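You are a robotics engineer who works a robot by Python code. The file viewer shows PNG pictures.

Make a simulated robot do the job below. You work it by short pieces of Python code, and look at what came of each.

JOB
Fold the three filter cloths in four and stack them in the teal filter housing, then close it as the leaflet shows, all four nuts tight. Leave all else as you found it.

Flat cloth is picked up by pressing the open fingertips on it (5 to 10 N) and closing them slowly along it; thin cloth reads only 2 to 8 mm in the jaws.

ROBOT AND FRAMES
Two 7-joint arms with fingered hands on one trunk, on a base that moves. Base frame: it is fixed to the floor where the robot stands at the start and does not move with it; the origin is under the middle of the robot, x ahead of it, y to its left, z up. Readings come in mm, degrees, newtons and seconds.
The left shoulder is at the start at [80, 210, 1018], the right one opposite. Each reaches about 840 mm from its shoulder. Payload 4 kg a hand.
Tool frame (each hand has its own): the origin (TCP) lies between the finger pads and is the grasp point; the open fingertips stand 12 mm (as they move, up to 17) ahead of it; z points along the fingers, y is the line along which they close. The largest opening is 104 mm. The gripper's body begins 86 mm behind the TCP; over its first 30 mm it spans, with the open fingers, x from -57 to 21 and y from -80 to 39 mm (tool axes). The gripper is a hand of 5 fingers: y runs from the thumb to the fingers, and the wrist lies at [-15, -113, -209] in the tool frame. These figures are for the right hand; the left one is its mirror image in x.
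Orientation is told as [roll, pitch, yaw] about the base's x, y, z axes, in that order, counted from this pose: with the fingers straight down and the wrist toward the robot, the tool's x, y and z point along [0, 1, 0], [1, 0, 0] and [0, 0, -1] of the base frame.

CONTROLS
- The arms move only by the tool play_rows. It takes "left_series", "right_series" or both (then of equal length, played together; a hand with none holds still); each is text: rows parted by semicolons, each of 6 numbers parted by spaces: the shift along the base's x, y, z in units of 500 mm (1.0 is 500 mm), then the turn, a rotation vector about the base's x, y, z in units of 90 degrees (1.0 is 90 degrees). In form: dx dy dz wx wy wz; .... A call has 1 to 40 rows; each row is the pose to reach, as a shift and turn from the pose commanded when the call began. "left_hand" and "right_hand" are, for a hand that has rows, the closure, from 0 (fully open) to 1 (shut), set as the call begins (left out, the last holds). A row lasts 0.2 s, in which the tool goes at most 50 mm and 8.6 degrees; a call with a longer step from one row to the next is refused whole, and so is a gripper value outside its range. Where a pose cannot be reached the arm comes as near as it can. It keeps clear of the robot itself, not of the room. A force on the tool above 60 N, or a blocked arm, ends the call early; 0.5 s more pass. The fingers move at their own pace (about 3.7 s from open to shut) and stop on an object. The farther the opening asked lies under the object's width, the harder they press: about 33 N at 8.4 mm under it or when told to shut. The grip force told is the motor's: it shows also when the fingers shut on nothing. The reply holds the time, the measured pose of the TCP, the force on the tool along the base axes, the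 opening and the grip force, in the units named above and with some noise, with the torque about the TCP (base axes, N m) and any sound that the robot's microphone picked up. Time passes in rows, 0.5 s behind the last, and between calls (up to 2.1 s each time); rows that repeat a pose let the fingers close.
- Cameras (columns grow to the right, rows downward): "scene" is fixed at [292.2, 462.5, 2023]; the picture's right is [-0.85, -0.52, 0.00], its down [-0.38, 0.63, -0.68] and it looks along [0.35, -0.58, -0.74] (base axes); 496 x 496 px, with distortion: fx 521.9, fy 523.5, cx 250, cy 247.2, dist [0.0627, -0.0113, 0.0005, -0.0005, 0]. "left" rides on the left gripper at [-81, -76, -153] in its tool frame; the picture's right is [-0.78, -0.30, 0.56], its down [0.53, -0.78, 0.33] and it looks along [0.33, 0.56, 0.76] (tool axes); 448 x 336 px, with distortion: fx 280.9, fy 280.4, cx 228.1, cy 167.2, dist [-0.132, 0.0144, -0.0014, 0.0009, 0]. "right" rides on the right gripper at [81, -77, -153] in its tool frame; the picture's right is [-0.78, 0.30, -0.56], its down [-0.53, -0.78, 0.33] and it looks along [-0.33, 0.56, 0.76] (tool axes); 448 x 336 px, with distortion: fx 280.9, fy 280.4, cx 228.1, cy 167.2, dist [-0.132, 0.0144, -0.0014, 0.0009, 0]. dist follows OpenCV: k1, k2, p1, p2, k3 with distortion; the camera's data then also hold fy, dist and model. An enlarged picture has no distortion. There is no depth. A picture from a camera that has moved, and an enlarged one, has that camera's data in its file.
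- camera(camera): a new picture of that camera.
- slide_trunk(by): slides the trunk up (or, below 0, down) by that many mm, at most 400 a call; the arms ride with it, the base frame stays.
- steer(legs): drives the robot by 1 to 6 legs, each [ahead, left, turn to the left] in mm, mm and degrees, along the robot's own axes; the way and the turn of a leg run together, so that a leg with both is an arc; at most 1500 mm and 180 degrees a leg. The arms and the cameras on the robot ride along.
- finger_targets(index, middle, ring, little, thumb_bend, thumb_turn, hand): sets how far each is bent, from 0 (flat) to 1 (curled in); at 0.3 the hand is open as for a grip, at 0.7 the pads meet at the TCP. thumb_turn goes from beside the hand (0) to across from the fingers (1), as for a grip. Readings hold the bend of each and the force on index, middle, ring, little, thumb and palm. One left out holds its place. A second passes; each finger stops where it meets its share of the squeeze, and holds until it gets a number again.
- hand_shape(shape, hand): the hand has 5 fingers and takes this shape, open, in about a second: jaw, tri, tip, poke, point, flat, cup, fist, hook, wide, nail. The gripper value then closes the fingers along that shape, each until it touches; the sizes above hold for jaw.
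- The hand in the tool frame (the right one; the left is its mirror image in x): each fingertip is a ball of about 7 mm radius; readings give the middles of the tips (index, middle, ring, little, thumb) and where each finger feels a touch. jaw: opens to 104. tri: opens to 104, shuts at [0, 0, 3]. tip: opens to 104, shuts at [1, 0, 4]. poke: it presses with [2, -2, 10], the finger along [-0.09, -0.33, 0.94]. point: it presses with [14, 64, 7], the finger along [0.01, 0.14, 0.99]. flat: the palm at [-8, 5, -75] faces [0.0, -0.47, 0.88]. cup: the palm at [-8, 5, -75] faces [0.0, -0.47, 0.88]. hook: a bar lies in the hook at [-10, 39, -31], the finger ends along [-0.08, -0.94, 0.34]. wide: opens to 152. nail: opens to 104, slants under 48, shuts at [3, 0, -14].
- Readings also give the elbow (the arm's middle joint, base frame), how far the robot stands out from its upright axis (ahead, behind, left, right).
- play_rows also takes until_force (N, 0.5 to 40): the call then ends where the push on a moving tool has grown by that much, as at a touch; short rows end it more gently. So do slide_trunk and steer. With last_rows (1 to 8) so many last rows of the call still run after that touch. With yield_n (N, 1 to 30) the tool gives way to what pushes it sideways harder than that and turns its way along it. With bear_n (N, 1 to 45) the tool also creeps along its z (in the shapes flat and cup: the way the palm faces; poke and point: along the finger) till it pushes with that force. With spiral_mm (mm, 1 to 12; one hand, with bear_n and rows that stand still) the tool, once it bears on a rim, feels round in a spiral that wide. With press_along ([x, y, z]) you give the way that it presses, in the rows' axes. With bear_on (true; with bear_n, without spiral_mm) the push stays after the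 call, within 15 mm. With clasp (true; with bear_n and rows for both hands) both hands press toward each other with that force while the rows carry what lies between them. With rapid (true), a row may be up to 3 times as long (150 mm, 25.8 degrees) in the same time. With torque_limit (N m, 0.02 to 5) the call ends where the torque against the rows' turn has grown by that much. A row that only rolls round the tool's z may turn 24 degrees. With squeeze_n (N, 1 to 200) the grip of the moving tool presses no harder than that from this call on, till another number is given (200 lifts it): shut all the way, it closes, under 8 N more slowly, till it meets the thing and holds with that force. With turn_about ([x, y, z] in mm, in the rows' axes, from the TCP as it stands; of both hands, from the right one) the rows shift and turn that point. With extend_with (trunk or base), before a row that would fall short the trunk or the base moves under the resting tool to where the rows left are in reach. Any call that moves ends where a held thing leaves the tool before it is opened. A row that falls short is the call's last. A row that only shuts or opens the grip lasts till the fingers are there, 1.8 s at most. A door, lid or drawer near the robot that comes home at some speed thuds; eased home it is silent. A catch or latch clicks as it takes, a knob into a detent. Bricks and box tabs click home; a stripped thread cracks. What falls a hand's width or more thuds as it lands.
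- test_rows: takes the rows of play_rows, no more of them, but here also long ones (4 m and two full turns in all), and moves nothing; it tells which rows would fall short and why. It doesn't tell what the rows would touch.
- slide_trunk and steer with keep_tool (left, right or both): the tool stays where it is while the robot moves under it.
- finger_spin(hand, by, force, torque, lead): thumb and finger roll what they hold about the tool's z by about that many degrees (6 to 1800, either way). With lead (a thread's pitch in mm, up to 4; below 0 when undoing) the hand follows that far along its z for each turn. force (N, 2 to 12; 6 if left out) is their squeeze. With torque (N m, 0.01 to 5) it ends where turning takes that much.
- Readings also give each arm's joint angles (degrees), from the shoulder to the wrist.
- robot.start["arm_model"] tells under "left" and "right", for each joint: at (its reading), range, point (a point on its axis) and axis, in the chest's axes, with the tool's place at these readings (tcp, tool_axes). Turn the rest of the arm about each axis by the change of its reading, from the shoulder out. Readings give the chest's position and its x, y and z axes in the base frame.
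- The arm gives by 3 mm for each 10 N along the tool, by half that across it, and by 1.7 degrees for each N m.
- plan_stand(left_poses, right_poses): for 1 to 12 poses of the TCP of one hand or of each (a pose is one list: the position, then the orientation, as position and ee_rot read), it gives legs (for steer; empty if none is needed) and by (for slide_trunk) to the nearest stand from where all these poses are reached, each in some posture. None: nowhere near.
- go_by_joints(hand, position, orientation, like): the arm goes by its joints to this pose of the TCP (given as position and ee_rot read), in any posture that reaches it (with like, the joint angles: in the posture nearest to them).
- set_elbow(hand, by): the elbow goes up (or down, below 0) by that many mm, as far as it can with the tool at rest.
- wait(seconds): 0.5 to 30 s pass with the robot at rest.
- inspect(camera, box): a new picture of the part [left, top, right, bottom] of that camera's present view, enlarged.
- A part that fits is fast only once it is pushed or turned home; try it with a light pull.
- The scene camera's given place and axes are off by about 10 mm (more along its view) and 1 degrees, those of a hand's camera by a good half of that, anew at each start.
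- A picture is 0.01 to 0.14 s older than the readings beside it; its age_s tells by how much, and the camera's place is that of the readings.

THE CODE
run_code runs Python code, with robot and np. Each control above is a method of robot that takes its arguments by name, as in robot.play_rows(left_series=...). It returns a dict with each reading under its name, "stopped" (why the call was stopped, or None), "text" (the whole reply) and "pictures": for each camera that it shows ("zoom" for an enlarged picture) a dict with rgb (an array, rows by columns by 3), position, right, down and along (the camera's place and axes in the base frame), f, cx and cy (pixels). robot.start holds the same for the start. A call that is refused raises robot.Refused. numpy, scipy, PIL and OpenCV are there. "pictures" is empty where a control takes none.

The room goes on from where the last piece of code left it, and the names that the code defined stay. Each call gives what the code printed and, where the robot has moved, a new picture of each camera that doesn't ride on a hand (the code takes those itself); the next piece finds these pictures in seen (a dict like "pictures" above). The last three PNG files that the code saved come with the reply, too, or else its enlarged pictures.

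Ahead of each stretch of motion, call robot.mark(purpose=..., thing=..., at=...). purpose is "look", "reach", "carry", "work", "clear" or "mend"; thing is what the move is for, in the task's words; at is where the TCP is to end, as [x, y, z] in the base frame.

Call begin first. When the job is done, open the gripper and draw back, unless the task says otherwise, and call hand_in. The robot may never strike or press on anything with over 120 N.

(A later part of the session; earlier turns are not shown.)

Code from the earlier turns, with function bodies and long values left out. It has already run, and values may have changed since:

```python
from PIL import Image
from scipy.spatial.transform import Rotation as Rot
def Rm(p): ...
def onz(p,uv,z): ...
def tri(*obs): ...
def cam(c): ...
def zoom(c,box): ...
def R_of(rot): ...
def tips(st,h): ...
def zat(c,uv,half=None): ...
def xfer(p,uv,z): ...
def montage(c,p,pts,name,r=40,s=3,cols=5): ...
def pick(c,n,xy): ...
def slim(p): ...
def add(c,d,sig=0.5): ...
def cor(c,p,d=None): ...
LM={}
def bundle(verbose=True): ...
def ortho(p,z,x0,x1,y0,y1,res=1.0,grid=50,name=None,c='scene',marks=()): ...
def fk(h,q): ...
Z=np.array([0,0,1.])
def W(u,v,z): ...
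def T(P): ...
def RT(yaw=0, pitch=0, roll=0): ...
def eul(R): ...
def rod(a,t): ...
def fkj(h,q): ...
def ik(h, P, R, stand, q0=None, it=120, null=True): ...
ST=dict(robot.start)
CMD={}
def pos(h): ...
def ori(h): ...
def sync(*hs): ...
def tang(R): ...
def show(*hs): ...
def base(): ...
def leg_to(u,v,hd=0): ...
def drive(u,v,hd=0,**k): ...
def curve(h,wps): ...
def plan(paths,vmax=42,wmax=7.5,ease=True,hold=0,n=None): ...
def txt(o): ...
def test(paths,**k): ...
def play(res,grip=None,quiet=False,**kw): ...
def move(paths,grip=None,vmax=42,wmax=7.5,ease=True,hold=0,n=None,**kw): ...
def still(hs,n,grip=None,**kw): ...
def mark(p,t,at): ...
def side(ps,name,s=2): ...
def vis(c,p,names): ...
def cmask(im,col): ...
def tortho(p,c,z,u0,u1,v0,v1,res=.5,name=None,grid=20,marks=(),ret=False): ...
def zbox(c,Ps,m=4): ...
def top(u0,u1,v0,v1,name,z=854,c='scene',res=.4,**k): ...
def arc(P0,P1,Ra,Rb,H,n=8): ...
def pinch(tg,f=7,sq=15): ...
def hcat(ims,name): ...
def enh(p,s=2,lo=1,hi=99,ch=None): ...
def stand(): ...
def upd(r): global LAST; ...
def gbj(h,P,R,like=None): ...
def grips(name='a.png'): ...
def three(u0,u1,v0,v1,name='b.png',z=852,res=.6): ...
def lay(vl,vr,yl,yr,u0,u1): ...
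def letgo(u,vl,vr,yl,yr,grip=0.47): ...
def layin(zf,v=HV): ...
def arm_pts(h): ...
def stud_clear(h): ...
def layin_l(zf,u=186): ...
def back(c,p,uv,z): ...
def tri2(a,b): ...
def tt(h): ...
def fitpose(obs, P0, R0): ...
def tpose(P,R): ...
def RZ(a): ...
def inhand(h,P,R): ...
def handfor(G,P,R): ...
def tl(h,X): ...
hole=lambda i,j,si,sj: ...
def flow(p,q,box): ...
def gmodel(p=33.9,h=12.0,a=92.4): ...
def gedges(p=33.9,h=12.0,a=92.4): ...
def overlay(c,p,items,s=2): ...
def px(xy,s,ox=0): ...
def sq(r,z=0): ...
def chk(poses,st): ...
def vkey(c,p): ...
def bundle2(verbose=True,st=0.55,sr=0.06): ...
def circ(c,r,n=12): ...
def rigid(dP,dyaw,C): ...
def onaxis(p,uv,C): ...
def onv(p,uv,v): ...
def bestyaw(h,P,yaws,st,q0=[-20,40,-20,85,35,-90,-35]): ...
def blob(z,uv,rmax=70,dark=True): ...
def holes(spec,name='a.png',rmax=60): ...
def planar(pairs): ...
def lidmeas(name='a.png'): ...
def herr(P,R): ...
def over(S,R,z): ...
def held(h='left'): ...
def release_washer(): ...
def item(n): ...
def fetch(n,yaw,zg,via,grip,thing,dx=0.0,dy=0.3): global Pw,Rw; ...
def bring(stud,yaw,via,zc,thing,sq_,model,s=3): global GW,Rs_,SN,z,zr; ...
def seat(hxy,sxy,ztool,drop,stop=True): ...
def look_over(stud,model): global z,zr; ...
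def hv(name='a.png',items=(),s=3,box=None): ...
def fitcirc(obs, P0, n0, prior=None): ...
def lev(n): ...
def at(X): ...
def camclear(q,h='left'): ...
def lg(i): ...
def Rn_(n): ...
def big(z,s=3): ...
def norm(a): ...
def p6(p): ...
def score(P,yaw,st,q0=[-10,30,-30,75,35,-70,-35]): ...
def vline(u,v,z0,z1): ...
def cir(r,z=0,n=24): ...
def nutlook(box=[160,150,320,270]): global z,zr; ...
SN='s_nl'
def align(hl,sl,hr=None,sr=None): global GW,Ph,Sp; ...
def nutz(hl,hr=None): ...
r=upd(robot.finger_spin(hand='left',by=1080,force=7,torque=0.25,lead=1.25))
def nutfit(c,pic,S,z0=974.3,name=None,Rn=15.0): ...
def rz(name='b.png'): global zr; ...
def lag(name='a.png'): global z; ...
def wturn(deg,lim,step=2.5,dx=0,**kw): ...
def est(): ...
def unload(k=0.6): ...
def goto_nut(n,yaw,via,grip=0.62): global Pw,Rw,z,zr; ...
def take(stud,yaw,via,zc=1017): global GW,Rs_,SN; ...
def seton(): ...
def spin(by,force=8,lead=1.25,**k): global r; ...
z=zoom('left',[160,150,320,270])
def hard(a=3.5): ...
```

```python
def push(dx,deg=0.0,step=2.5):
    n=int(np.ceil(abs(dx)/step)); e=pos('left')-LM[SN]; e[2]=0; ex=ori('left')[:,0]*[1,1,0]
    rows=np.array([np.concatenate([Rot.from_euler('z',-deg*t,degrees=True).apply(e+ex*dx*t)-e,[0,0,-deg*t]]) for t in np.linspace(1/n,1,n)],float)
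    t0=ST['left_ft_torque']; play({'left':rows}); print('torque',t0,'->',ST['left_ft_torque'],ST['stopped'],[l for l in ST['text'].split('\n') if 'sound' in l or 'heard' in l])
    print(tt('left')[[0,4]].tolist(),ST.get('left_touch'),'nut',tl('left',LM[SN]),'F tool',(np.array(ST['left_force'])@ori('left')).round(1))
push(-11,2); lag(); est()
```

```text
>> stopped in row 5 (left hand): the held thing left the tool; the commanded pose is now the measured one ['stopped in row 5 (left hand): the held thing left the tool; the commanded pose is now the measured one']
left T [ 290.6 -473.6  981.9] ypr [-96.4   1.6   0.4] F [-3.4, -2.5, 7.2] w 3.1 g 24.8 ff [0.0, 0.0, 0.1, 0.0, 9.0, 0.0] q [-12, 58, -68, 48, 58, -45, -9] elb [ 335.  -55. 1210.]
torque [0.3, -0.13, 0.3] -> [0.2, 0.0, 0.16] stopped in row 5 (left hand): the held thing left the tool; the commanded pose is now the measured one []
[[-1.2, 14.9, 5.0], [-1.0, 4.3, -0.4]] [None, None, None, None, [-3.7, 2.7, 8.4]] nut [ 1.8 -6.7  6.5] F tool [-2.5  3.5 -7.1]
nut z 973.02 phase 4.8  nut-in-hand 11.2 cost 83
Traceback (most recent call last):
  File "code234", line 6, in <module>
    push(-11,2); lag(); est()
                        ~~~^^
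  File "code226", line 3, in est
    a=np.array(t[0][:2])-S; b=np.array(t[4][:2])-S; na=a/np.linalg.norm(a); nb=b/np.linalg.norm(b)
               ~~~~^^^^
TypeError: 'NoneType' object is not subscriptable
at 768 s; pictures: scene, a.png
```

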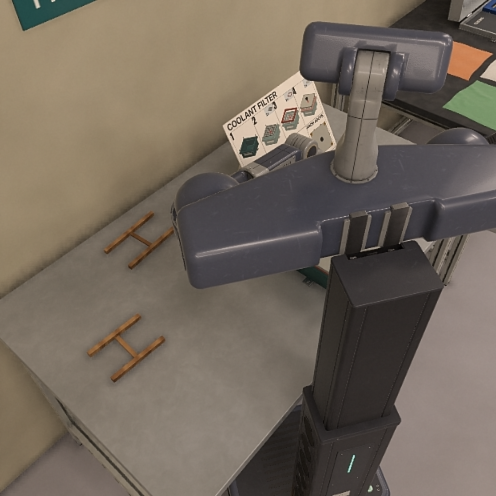

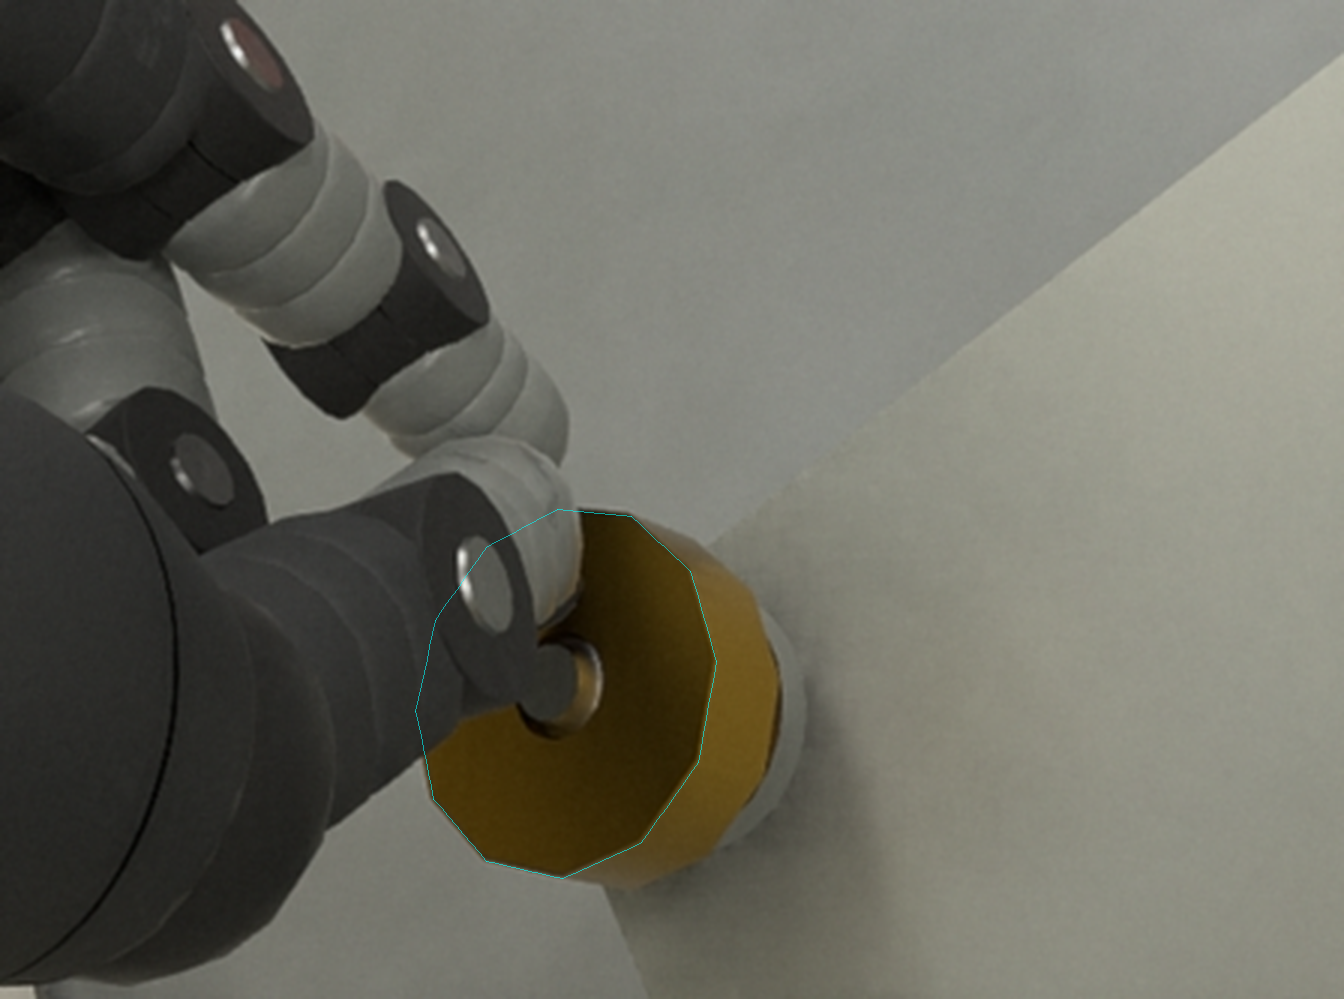

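```python
sync('left'); P0,R0=CMD['left']; Rg=RT(-70,0,0); OFF=np.array([2.3,0.3,0])
Pg=LM[SN]-Rg@OFF; Pg[2]=970.5
mark('mend','nut',Pg)
move({'left':[(P0+Z*9,None),(Pg+Z*24,Rg)]},grip=0.55,wmax=8.2,ease=False)
upd(robot.hand_shape(shape='tri',hand='left')); sync('left'); print(tt('left'))
move({'left':[(Pg+Z*10,Rg),(Pg,Rg)]},grip=0.58,vmax=4,hold=2)
print(tt('left'),'nut',tl('left',LM[SN])); lag()
```

```text
left T [ 293.  -466.8  988.7] ypr [-69.6  -0.7   0.1] F [-0.2, -1.4, -0.6] w 47.5 g 0.1 ff [0.0, 0.0, 0.0, 0.0, 0.0, 0.1] q [-14, 58, -70, 55, 32, -55, 36] elb [ 330.  -60. 1208.]
[[ -8.9  57.7   2.5]
 [  7.6  54.9   4.8]
 [ 25.5  -6.7 -54.3]
 [ 36.2  -7.7 -61.7]
 [ -0.6 -59.3   2.4]]
left T [ 290.6 -467.5  971. ] ypr [-69.7   0.2  -0.1] F [0.2, -1.7, 1.4] w 43.4 g 0.0 ff [0.0, 0.0, 0.0, 0.0, 0.1, 0.0] q [-15, 56, -70, 53, 30, -52, 37] elb [ 324.  -58. 1200.]
[[ -9.1  28.5   3.9]
 [  9.   28.9   4.3]
 [ 25.5  -6.7 -54.3]
 [ 37.4  -7.5 -62.6]
 [ -0.6 -29.7   3.8]] nut [ 2.5  0.8 -4.3]
nut z 974.07 phase 4.9  nut-in-hand 14.6 cost 5
at 772 s; pictures: scene, a.png
```

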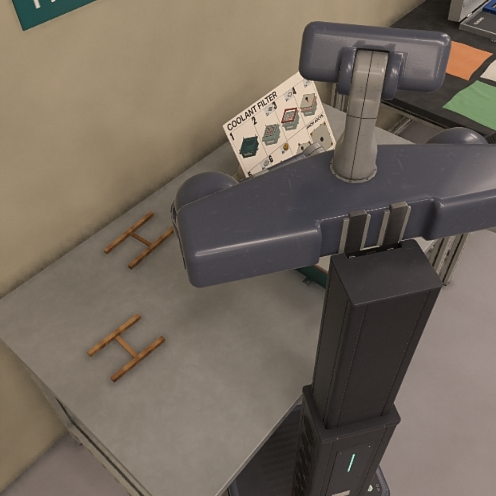

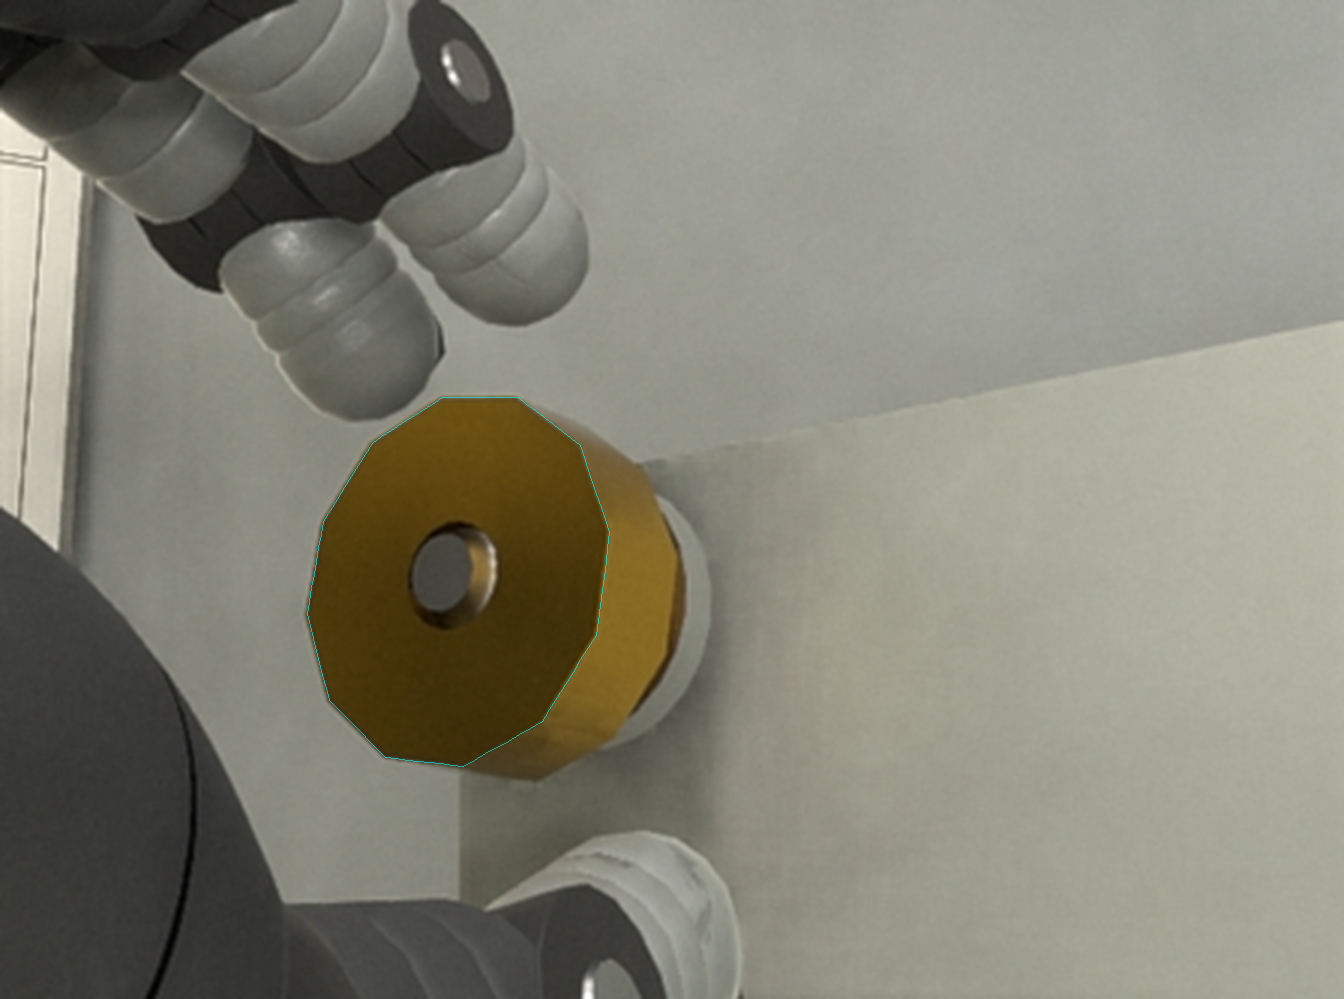

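```python
def wturn(deg,lim,step=2.5,dx=0,**kw):
    n=int(np.ceil(abs(deg)/step)); e=pos('left')-LM[SN]; e[2]=0; ex=ori('left')[:,0]*[1,1,0]
    rows=np.array([np.concatenate([Rot.from_euler('z',-x,degrees=True).apply(e+ex*dx*x/deg)-e,[0,0,-x]]) for x in np.linspace(deg/n,deg,n)],float)
    y0=tang(ori('left'))[0]; t0=ST['left_ft_torque']; c=CMD['left']
    play({'left':rows},torque_limit=lim,**kw)
    if not ST['stopped']: CMD['left']=(c[0]+rows[-1,:3],Rot.from_euler('z',-deg,degrees=True).as_matrix()@c[1])
    print('turned',round(y0-tang(ori('left'))[0],1),'torque',t0,'->',ST['left_ft_torque'],ST['stopped'],[l for l in ST['text'].split('\n') if 'sound' in l or 'heard' in l])
    print(tt('left')[[0,1,4]].tolist(),ST.get('left_touch'),'nut',tl('left',LM[SN]),'F tool',(np.array(ST['left_force'])@ori('left')).round(1))
sync('left'); Pg=LM[SN]-Rg@np.array([-0.5,0.5,0]); Pg[2]=970.8
mark('work','nut',Pg)
move({'left':[(Pg,Rg)]},n=1,ease=False,quiet=True)
still(['left'],5,grip=1.0,squeeze_n=26); print(tt('left')[[0,1,4]].tolist(),ST.get('left_touch'),'nut',tl('left',LM[SN])); lag(None)
wturn(15,0.6); lag()
```

```text
left T [ 294.  -467.4  970.2] ypr [-70.3   0.1  -0.1] F [0.6, -1.1, 0.6] w 18.8 g 25.8 ff [13.2, 10.9, 0.0, 0.0, 23.3, 0.0] q [-14, 56, -70, 53, 31, -52, 36] elb [ 326.  -57. 1201.]
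[[-8.4, 16.5, 3.7], [10.3, 14.9, 2.0], [-0.1, -17.8, 3.0]] [[-7.5, 12.4, 3.7], [8.2, 12.1, 3.0], None, None, [0.7, -13.8, 2.8]] nut [-0.8 -0.2 -5.1]
nut z 974.10 phase 4.6  nut-in-hand 14.9 cost 5
left T [ 295.6 -466.8  970.1] ypr [-84.6  -0.1   0.1] F [2.7, -1.3, -0.6] w 18.1 g 26.2 ff [12.6, 17.9, 0.0, 0.1, 24.0, 0.0] q [-12, 57, -70, 51, 45, -47, 12] elb [ 333.  -52. 1203.]
turned 14.3 torque [0.45, 0.04, 0.15] -> [0.17, 0.1, 0.21] None []
[[-10.5, 17.0, 3.8], [10.3, 14.9, 2.0], [-4.6, -17.8, 2.4]] [[-9.0, 14.2, 3.7], [6.7, 11.8, 3.5], None, None, [-2.9, -12.7, 2.0]] nut [-2.4  0.4 -5.2] F tool [2.8 1.1 0.6]
nut z 973.40 phase 4.2  nut-in-hand 28.8 cost 6
at 777 s; pictures: scene, a.png
```

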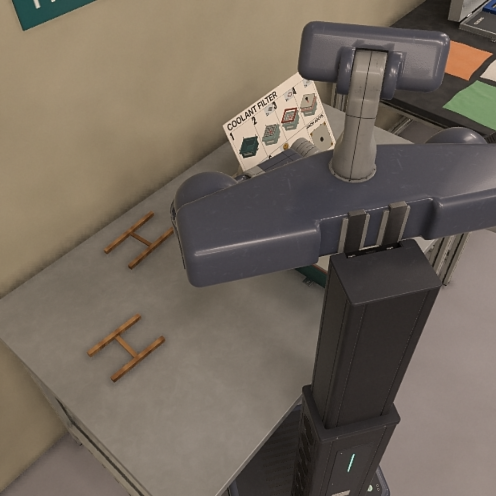

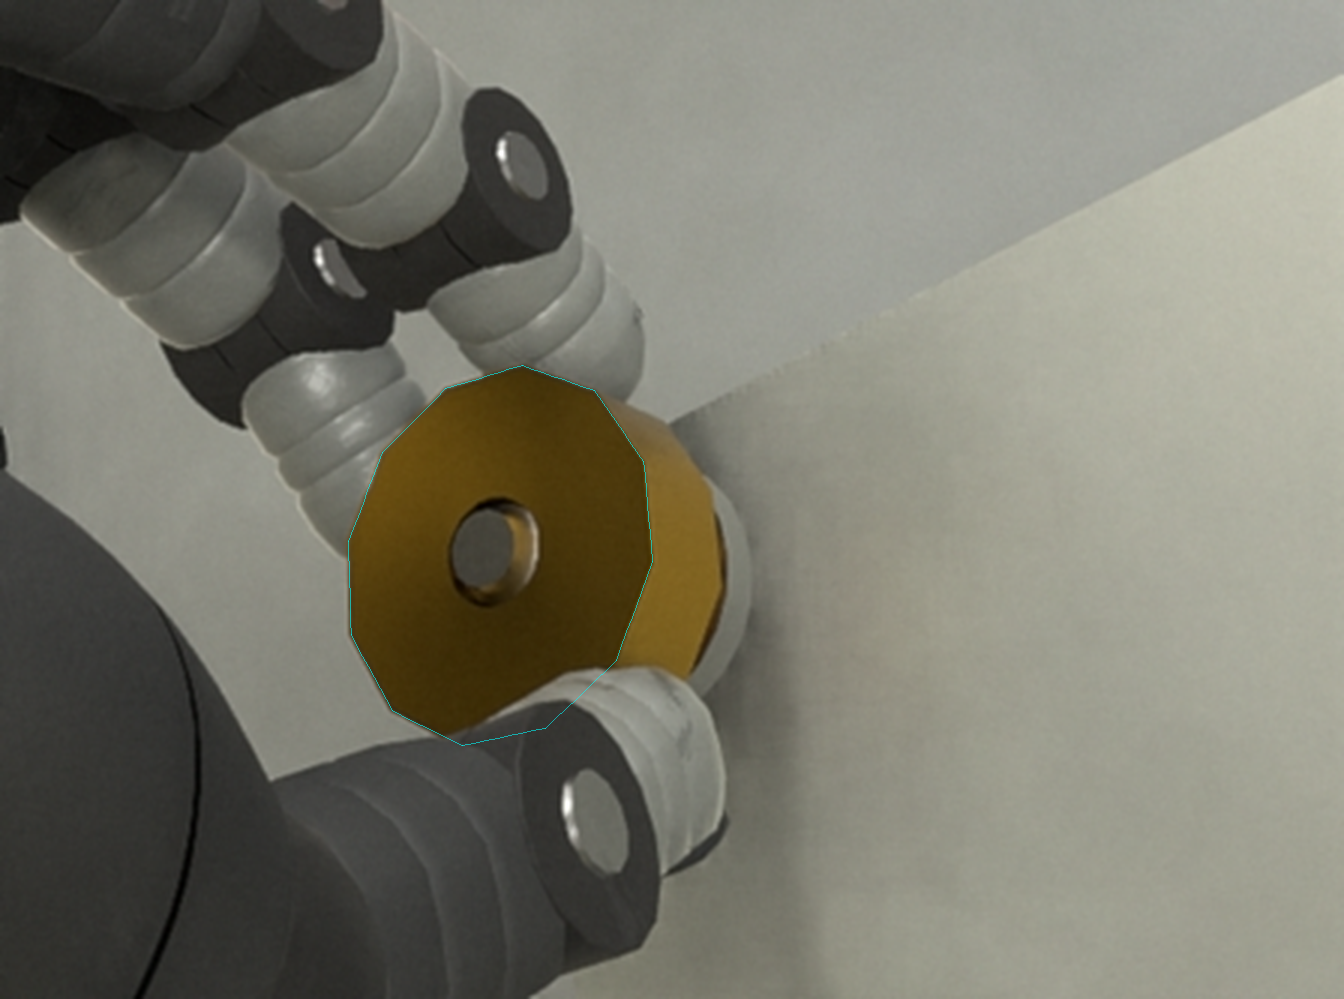

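```python
def push(dx,deg=0.0,step=2.5):
    n=int(np.ceil(abs(dx)/step)); e=pos('left')-LM[SN]; e[2]=0; ex=ori('left')[:,0]*[1,1,0]
    rows=np.array([np.concatenate([Rot.from_euler('z',-deg*t,degrees=True).apply(e+ex*dx*t)-e,[0,0,-deg*t]]) for t in np.linspace(1/n,1,n)],float)
    t0=ST['left_ft_torque']; play({'left':rows}); print('torque',t0,'->',ST['left_ft_torque'],ST['stopped'],[l for l in ST['text'].split('\n') if 'sound' in l or 'heard' in l])
    print(tt('left')[[0,1,4]].tolist(),ST.get('left_touch'),'nut',tl('left',LM[SN]),'F tool',(np.array(ST['left_force'])@ori('left')).round(1))
push(-10,3); lag()
```

```text
left T [ 293.1 -467.1  970.1] ypr [-87.5  -0.3   0.6] F [13.2, -1.9, 0.3] w 17.8 g 25.7 ff [10.8, 25.5, 0.1, 0.1, 25.2, 0.0] q [-13, 57, -69, 50, 47, -47, 8] elb [ 333.  -54. 1204.]
torque [0.17, 0.1, 0.21] -> [0.28, -0.06, 0.48] None []
[[-10.4, 16.0, 3.6], [10.0, 16.1, 3.5], [-0.5, -18.9, 2.1]] [[-6.0, 13.4, 3.8], [7.3, 13.1, 4.3], None, None, [0.6, -13.0, 2.5]] nut [ 0.2  0.3 -5.2] F tool [13.3  0.2 -0.2]
nut z 973.36 phase 25.9  nut-in-hand 23.4 cost 4
at 778 s; pictures: scene, a.png
```

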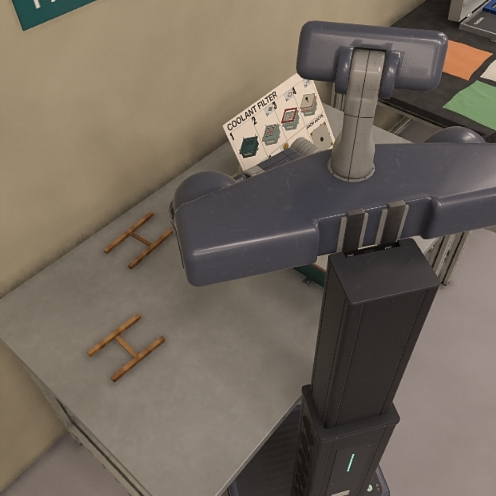

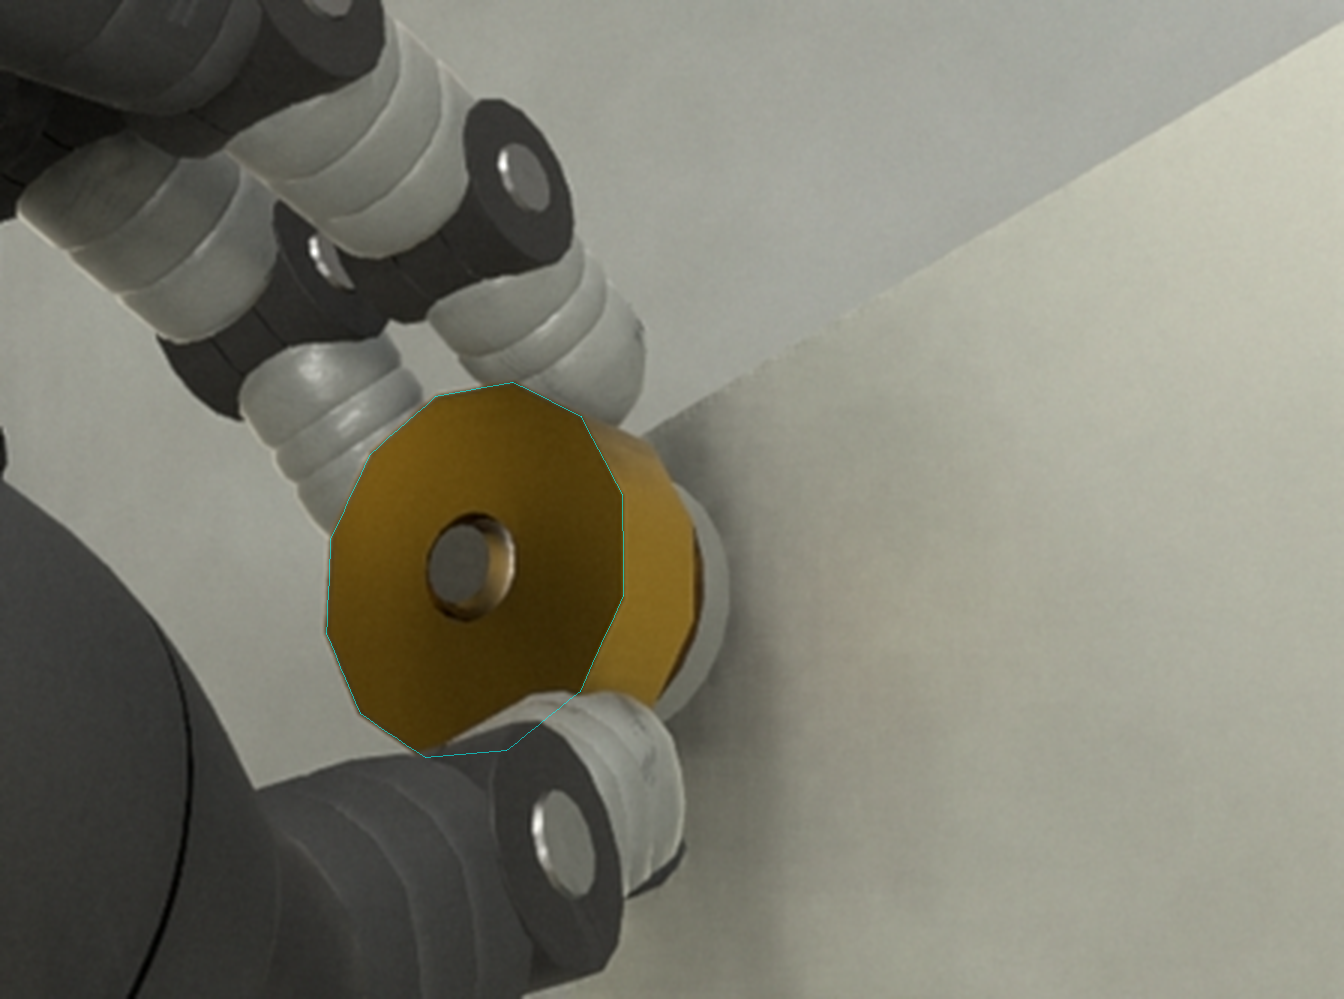

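```python
def drv(deg,dx=0.0,step=2.5):
    n=int(np.ceil(max(abs(deg),abs(dx))/step)); e=CMD['left'][0]-LM[SN]; e[2]=0; ex=CMD['left'][1][:,0]*[1,1,0]
    rows=np.array([np.concatenate([Rot.from_euler('z',-deg*t,degrees=True).apply(e+ex*dx*t)-e,[0,0,-deg*t]]) for t in np.linspace(1/n,1,n)],float)
    t0=ST['left_ft_torque']; play({'left':rows}); print('torque',t0,'->',ST['left_ft_torque'],ST['stopped'],[l for l in ST['text'].split('\n') if 'sound' in l or 'heard' in l])
    print(tt('left')[[0,1,4]].tolist(),'nut',tl('left',LM[SN]),'F tool',(np.array(ST['left_force'])@ori('left')).round(1))
print(tl('left',CMD['left'][0]))
drv(12,-2); lag()
```

```text
[-9.5 -0.  -0.8]
left T [ 292.8 -466.8  970.2] ypr [-98.8  -0.    0.7] F [14.4, -7.2, -0.3] w 17.7 g 26.2 ff [11.3, 28.5, 0.0, 0.0, 24.0, 0.1] q [-12, 58, -69, 48, 59, -46, -12] elb [ 335.  -53. 1209.]
torque [0.28, -0.06, 0.48] -> [0.29, 0.04, 0.4] None []
[[-9.7, 15.3, 3.9], [9.8, 17.0, 4.0], [-0.5, -18.9, 2.1]] nut [ 0.6  0.6 -5.1] F tool [15.9  2.2  0.5]
nut z 973.00 phase 15.2  nut-in-hand 24.0 cost 4
at 779 s; pictures: scene, a.png
```

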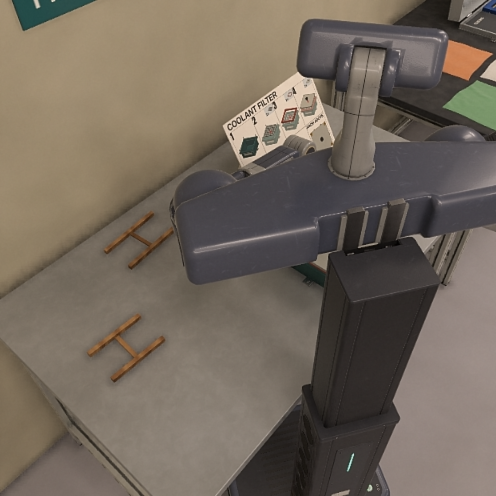

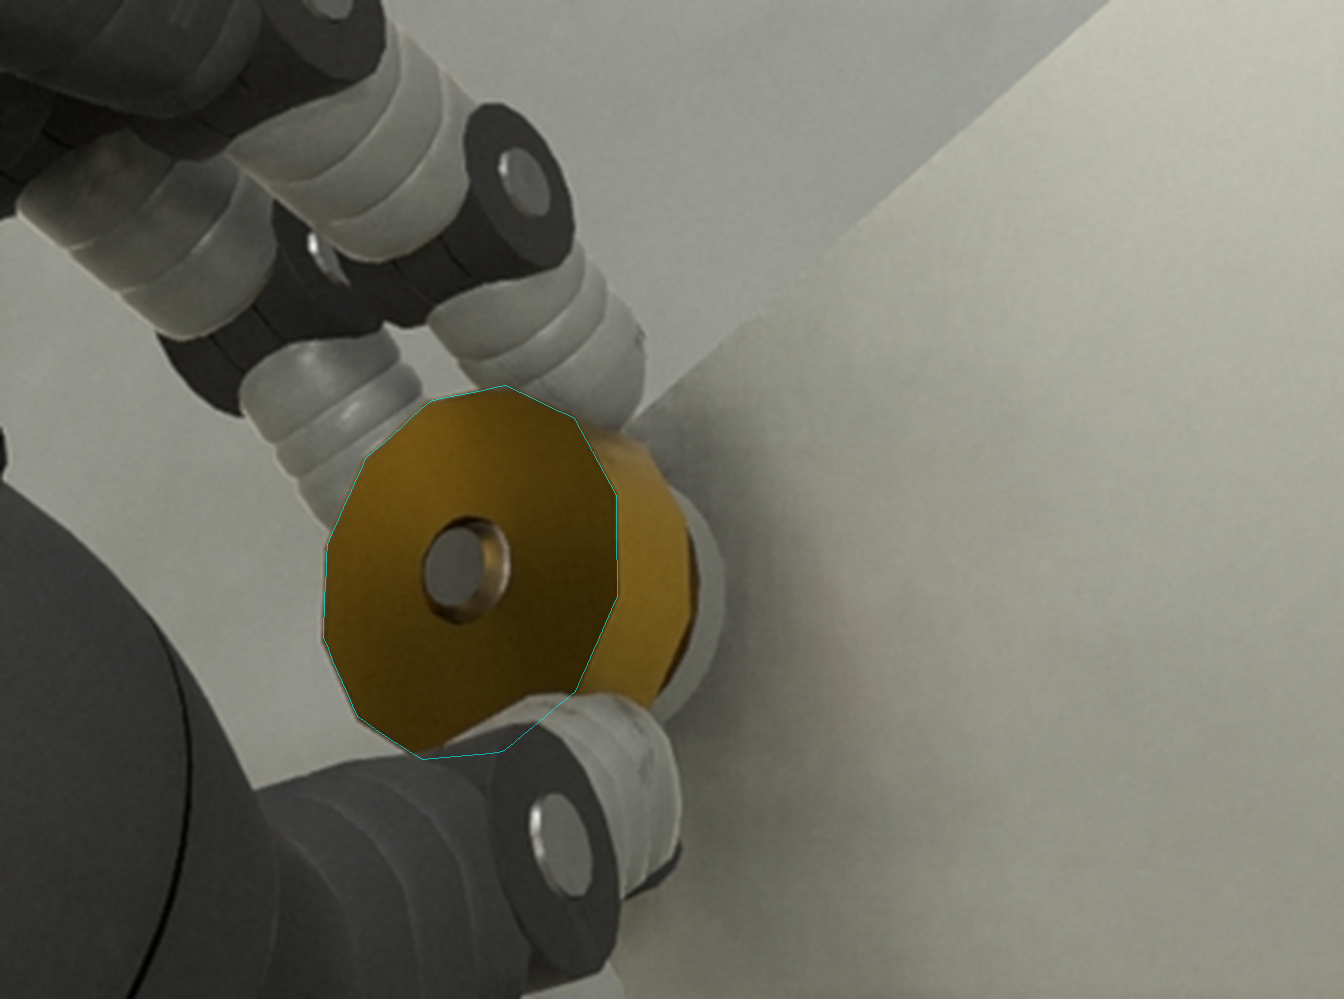

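```python
drv(15,-2); lag()
```

```text
>> stopped in row 6 (left hand): the held thing left the tool; the commanded pose is now the measured one ['stopped in row 6 (left hand): the held thing left the tool; the commanded pose is now the measured one']
left T [ 271.  -465.7  972.7] ypr [-116.     0.6   -0.5] F [-5.2, -5.2, -1.2] w 2.5 g 25.8 ff [0.0, 12.0, 0.0, 0.0, 0.1, 0.0] q [-15, 59, -63, 40, 75, -51, -41] elb [ 326.  -66. 1212.]
torque [0.29, 0.04, 0.4] -> [0.25, 0.11, -0.27] stopped in row 6 (left hand): the held thing left the tool; the commanded pose is now the measured one []
[[-10.7, 4.4, 2.6], [10.3, 7.1, 3.2], [-0.1, 5.1, -4.5]] nut [20.7 -8.2 -2.8] F tool [-1.2  7.2  1.3]
nut z 952.80 phase 11.0  nut-in-hand 7.0 cost 64
at 782 s; pictures: scene, a.png
```

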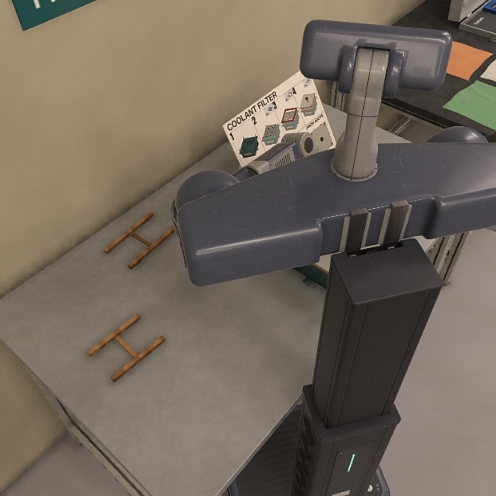

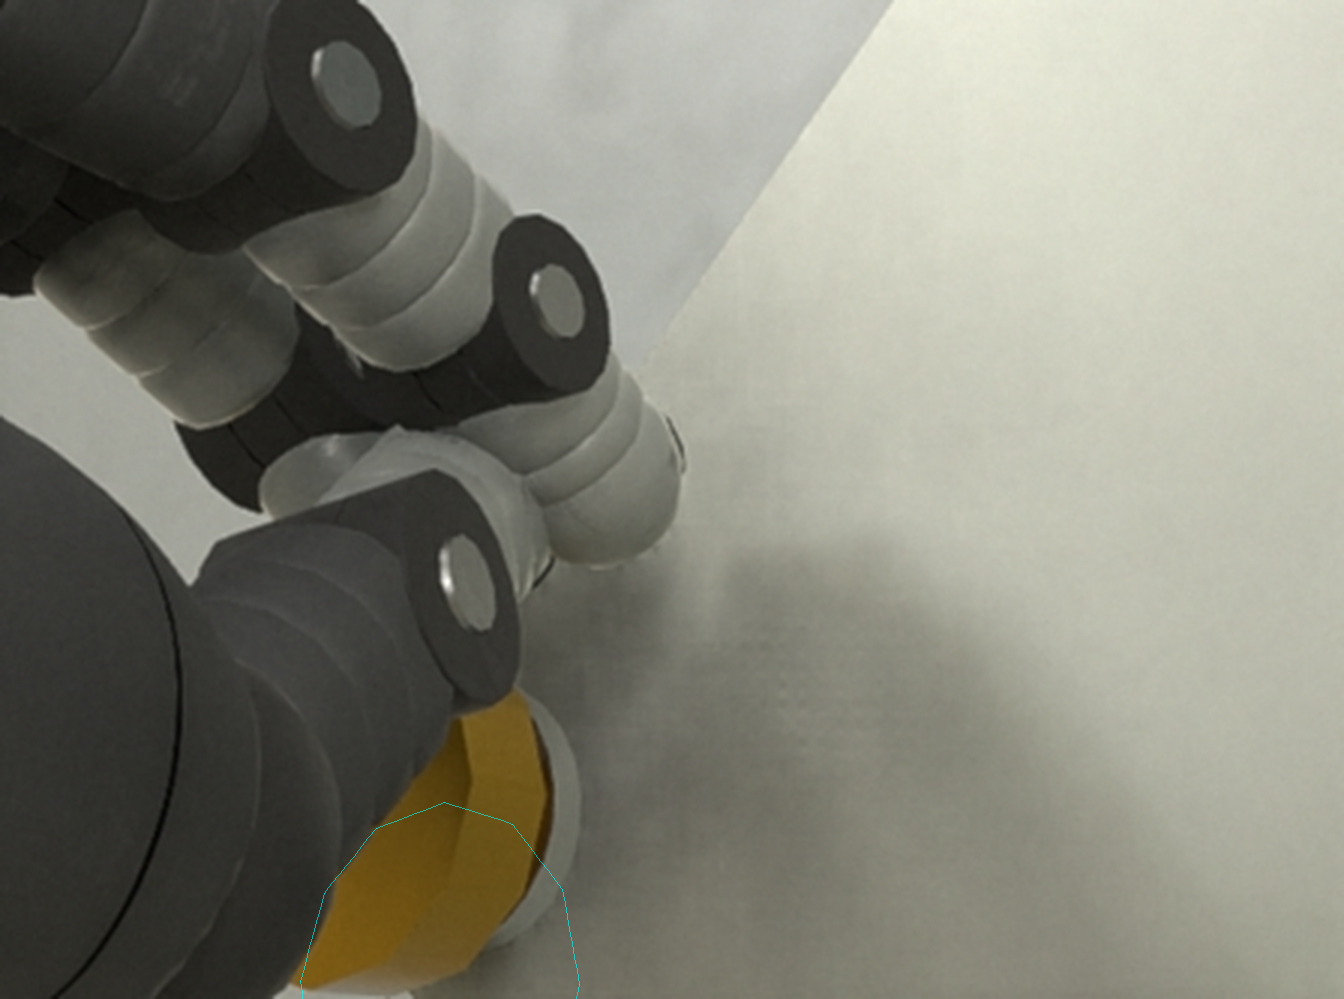

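```python
L_=cor('left',z)
for xy in [(470,778),(455,865),(410,942)]:
    X=T(onz(L_,px(xy,3),973.6))-T(LM[SN]); print(X.round(1),round(np.hypot(*X[:2]),1),round(np.degrees(np.arctan2(X[1],X[0]))%30,1))
a=big(z)[620:1000,250:650]; Image.fromarray((255*(a/255)**0.7).astype('uint8')).resize((1200,1140),Image.LANCZOS).save('a.png')
print(ST['text'])
```

```text
[-10.5  11.6  -1.7] 15.6 12.0
[-5.  15.1 -1.7] 15.9 18.2
[ 1.8 15.8 -1.7] 15.9 23.5
time_s: 781.6
left_position: [693.3, -592.4, 972.7]
left_ee_rot: [-0.5, -0.6, -125.8]
left_force: [-5.2, -5.2, -1.2]
left_ft_torque: [0.25, 0.11, -0.27]
left_gripper_width: 2.5
left_grasp_force: 25.8
left_shape: tri
left_bend: [0.71, 0.7, 1.0, 1.0, 0.72, 1.0]
left_finger forces: [0.0, 12.0, 0.0, 0.0, 0.1, 0.0]
left_fingertips: [[-10.7, 4.4, 2.6], [10.3, 7.1, 3.2], [24.9, -4.5, -65.6], [36.8, -4.8, -70.1], [-0.1, 5.1, -4.5]]
left_touch: [-, [10.1, 3.6, 2.5], -, -, -]
left_joint angles: [-15.3, 59.2, -63.1, 40.0, 74.9, -50.9, -40.9]
left_elbow: [816.0, -208.0, 1212.0]
right_position: [355.8, -592.2, 1168.9]
right_ee_rot: [0.0, 0.3, 30.5]
right_force: [-0.9, -3.1, -0.1]
right_ft_torque: [0.29, -0.28, -0.03]
right_gripper_width: 38.2
right_grasp_force: 0.1
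right_shape: jaw
right_bend: [0.54, 0.55, 0.55, 0.55, 0.55, 1.0]
right_finger forces: [0.0, 0.0, 0.1, 0.1, 0.1, 0.1]
right_fingertips: [[6.5, 26.6, 3.7], [-11.4, 26.0, 3.8], [-28.9, 26.2, 1.4], [-43.5, 29.2, -12.2], [-0.2, -27.5, 3.3]]
right_joint angles: [106.9, 70.2, -69.1, 95.3, 109.8, -109.1, -79.8]
right_elbow: [125.0, -419.0, 1265.0]
left joints allow a turn about the tool's z of: [20.0, -110.0]
trunk travel left (down, up): [-749.0, 91.0]
robot x, y, heading: [469.7, -92.2, -44.4]
stands out: [580.0, 270.0, 290.0, 600.0]
chest position: [468.1, -98.4, 1373.4]
chest axes: [[0.7168, -0.6973, -0.0024], [0.6973, 0.7168, 0.0027], [-0.0002, -0.0037, 1.0]]
stopped in row 6 (left hand): the held thing left the tool; the commanded pose is now the measured one
at 782 s; pictures: a.png
```

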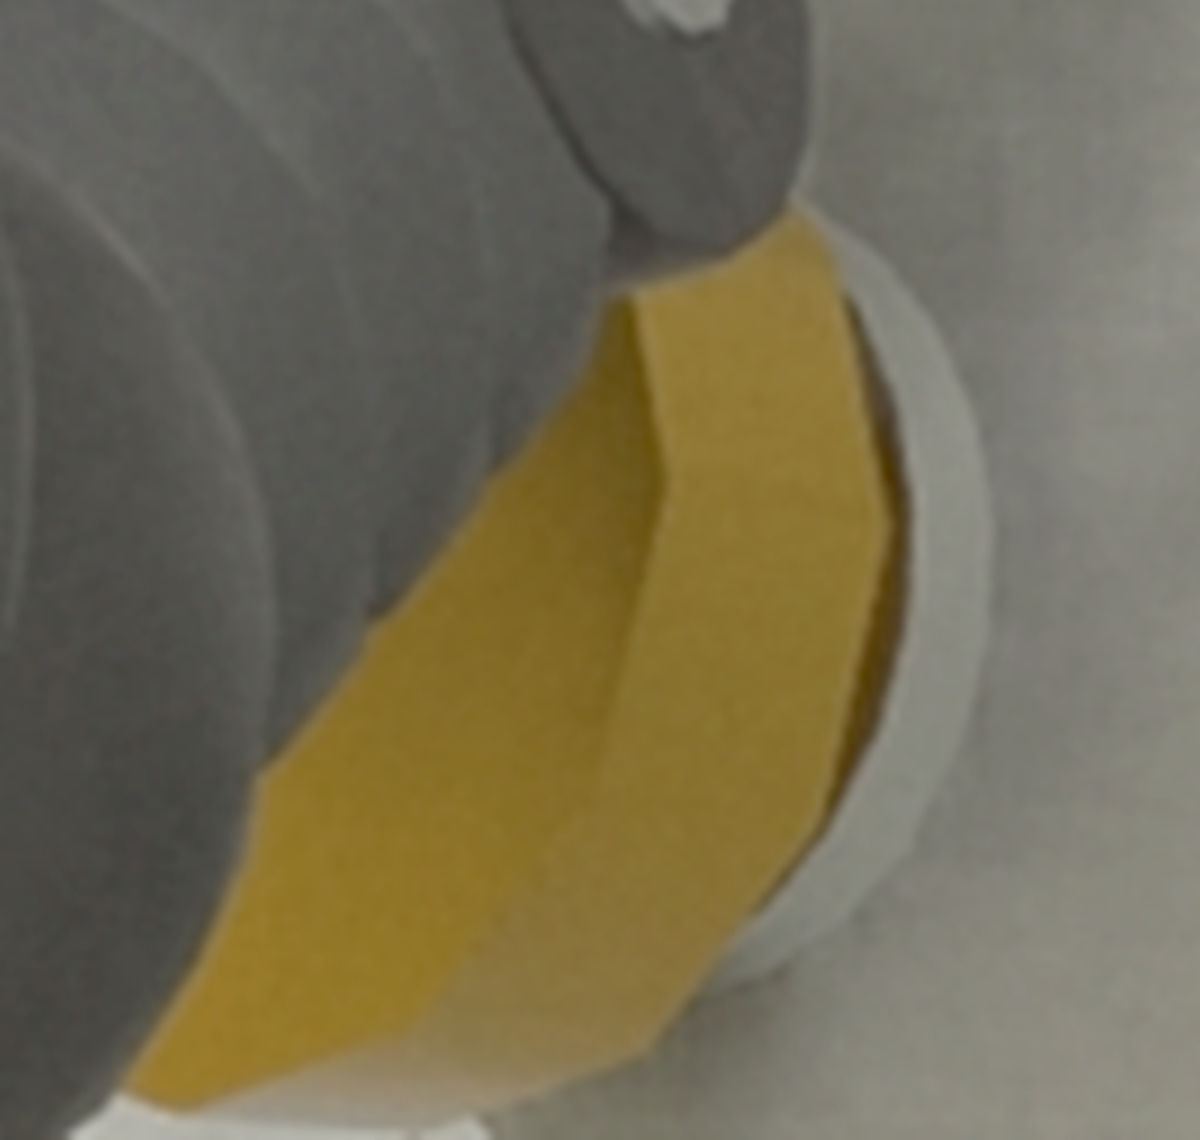

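```python
sync('left'); P0,R0=CMD['left']; Rg=RT(-72,0,0)
Pg=LM[SN]-Rg@np.array([-4.5,0.3,0]); Pg[2]=970.6
mark('mend','nut',Pg)
away=-4*R0[:,0]+2*R0[:,1]
move({'left':[(P0+away+Z*7,None),(P0+away+Z*21,None),(Pg+Z*23,Rg)]},grip=0.58,vmax=9,wmax=8.2,ease=False,hold=1)
lag(None); sync('left'); mark('work','nut',Pg)
move({'left':[(Pg+Z*9,Rg),(Pg,Rg)]},vmax=9,hold=1)
still(['left'],5,grip=1.0,squeeze_n=26); print(tt('left')[[0,1,4]].tolist(),ST.get('left_touch'),'nut',tl('left',LM[SN])); lag(None)
drv(4,-9); lag()
```

```text
left T [ 301.1 -463.7  993. ] ypr [-71.6  -0.1   0.1] F [-1.5, -1.4, -1.3] w 43.8 g 0.1 ff [0.0, 0.0, 0.0, 0.0, 0.0, 0.1] q [-12, 58, -69, 56, 33, -54, 32] elb [ 333.  -53. 1206.]
nut z 973.87 phase 12.0  nut-in-hand 23.6 cost 4
left T [ 296.7 -465.9  970.7] ypr [-72.2  -0.2   0.1] F [0.0, -0.9, 0.5] w 43.8 g 0.0 ff [0.0, 0.0, 0.0, 0.0, 0.1, 0.0] q [-14, 57, -70, 52, 33, -51, 33] elb [ 328.  -56. 1204.]
left T [ 298.1 -465.1  970.4] ypr [-72.3  -0.2   0.2] F [1.6, 0.7, 0.4] w 18.6 g 26.3 ff [16.3, 11.6, 0.1, 0.0, 21.5, 0.0] q [-14, 57, -70, 52, 33, -51, 32] elb [ 328.  -55. 1203.]
[[-9.1, 18.5, 4.0], [10.2, 13.3, 2.1], [1.6, -15.5, 2.0]] [[-6.7, 16.3, 3.9], [6.8, 11.2, 2.4], None, None, [0.5, -11.6, 2.2]] nut [-5.3  0.7 -4.9]
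nut z 973.66 phase 11.5  nut-in-hand 23.8 cost 16
left T [ 297.9 -465.5  970.3] ypr [-75.5  -0.1   0.5] F [12.9, 3.0, 0.7] w 18.8 g 26.4 ff [14.5, 17.1, 0.1, 0.0, 22.8, 0.0] q [-14, 57, -70, 52, 36, -50, 28] elb [ 329.  -56. 1204.]
torque [0.31, -0.14, 0.28] -> [0.27, 0.01, 0.06] None []
[[-8.2, 18.9, 3.6], [10.0, 11.7, 2.0], [0.5, -16.1, 0.8]] nut [-4.9  0.7 -5. ] F tool [13.1 -1.9 -0.6]
nut z 973.60 phase 12.1  nut-in-hand 27.6 cost 16
at 790 s; pictures: scene, a.png
```

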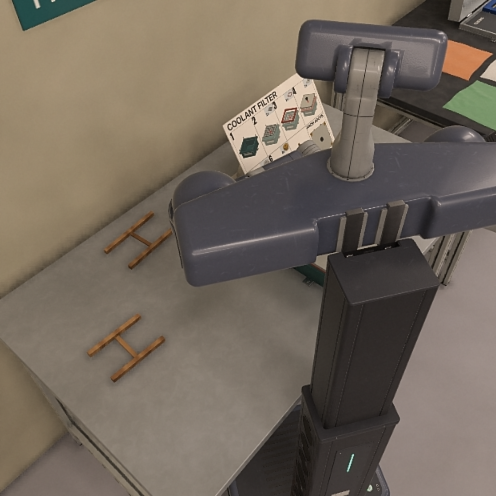

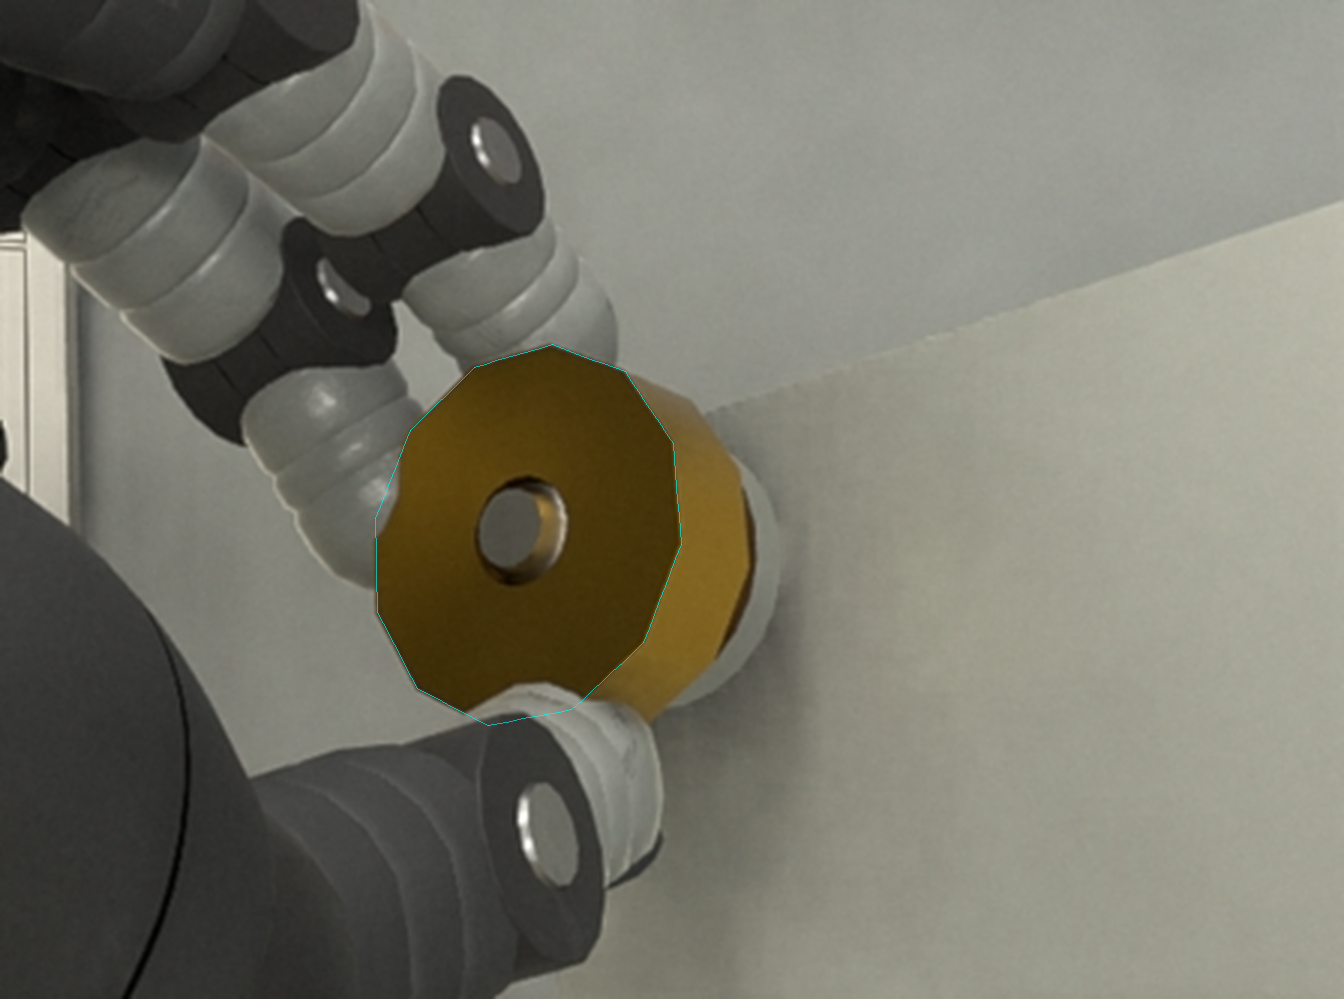

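```python
drv(5,-5); l1=lag(None)
if not ST['stopped']:
    drv(3,-4); lag()
print(ST.get('left_touch'))
```

```text
left T [ 297.4 -465.6  970.3] ypr [-80.1  -0.2   0.9] F [20.7, 0.7, -0.6] w 18.8 g 25.6 ff [11.9, 18.4, 0.0, 0.1, 22.1, 0.1] q [-13, 57, -70, 52, 39, -48, 21] elb [ 331.  -54. 1205.]
torque [0.27, 0.01, 0.06] -> [0.19, 0.35, 0.12] None []
[[-8.2, 18.9, 3.6], [11.1, 12.1, 2.0], [0.5, -16.1, 0.8]] nut [-4.3  1.1 -5. ] F tool [20.7 -0.7  0.9]
nut z 973.39 phase 11.6  nut-in-hand 1.7 cost 16
left T [ 297.1 -465.4  970.2] ypr [-82.6  -0.3   1. ] F [24.6, 0.8, 0.5] w 18.8 g 25.9 ff [12.4, 23.1, 0.1, 0.0, 22.7, 0.1] q [-13, 57, -70, 51, 41, -48, 17] elb [ 332.  -54. 1206.]
torque [0.19, 0.35, 0.12] -> [0.09, -0.01, 0.37] None []
[[-8.2, 18.9, 3.6], [12.5, 11.7, 1.8], [0.5, -16.1, 0.8]] nut [-4.   1.4 -5.1] F tool [24.5 -1.8 -0.1]
nut z 973.38 phase 11.2  nut-in-hand 3.8 cost 18
[[-7.2, 14.8, 4.1], [8.5, 11.3, 2.7], None, None, [0.0, -11.5, 1.9]]
at 792 s; pictures: scene, a.png
```

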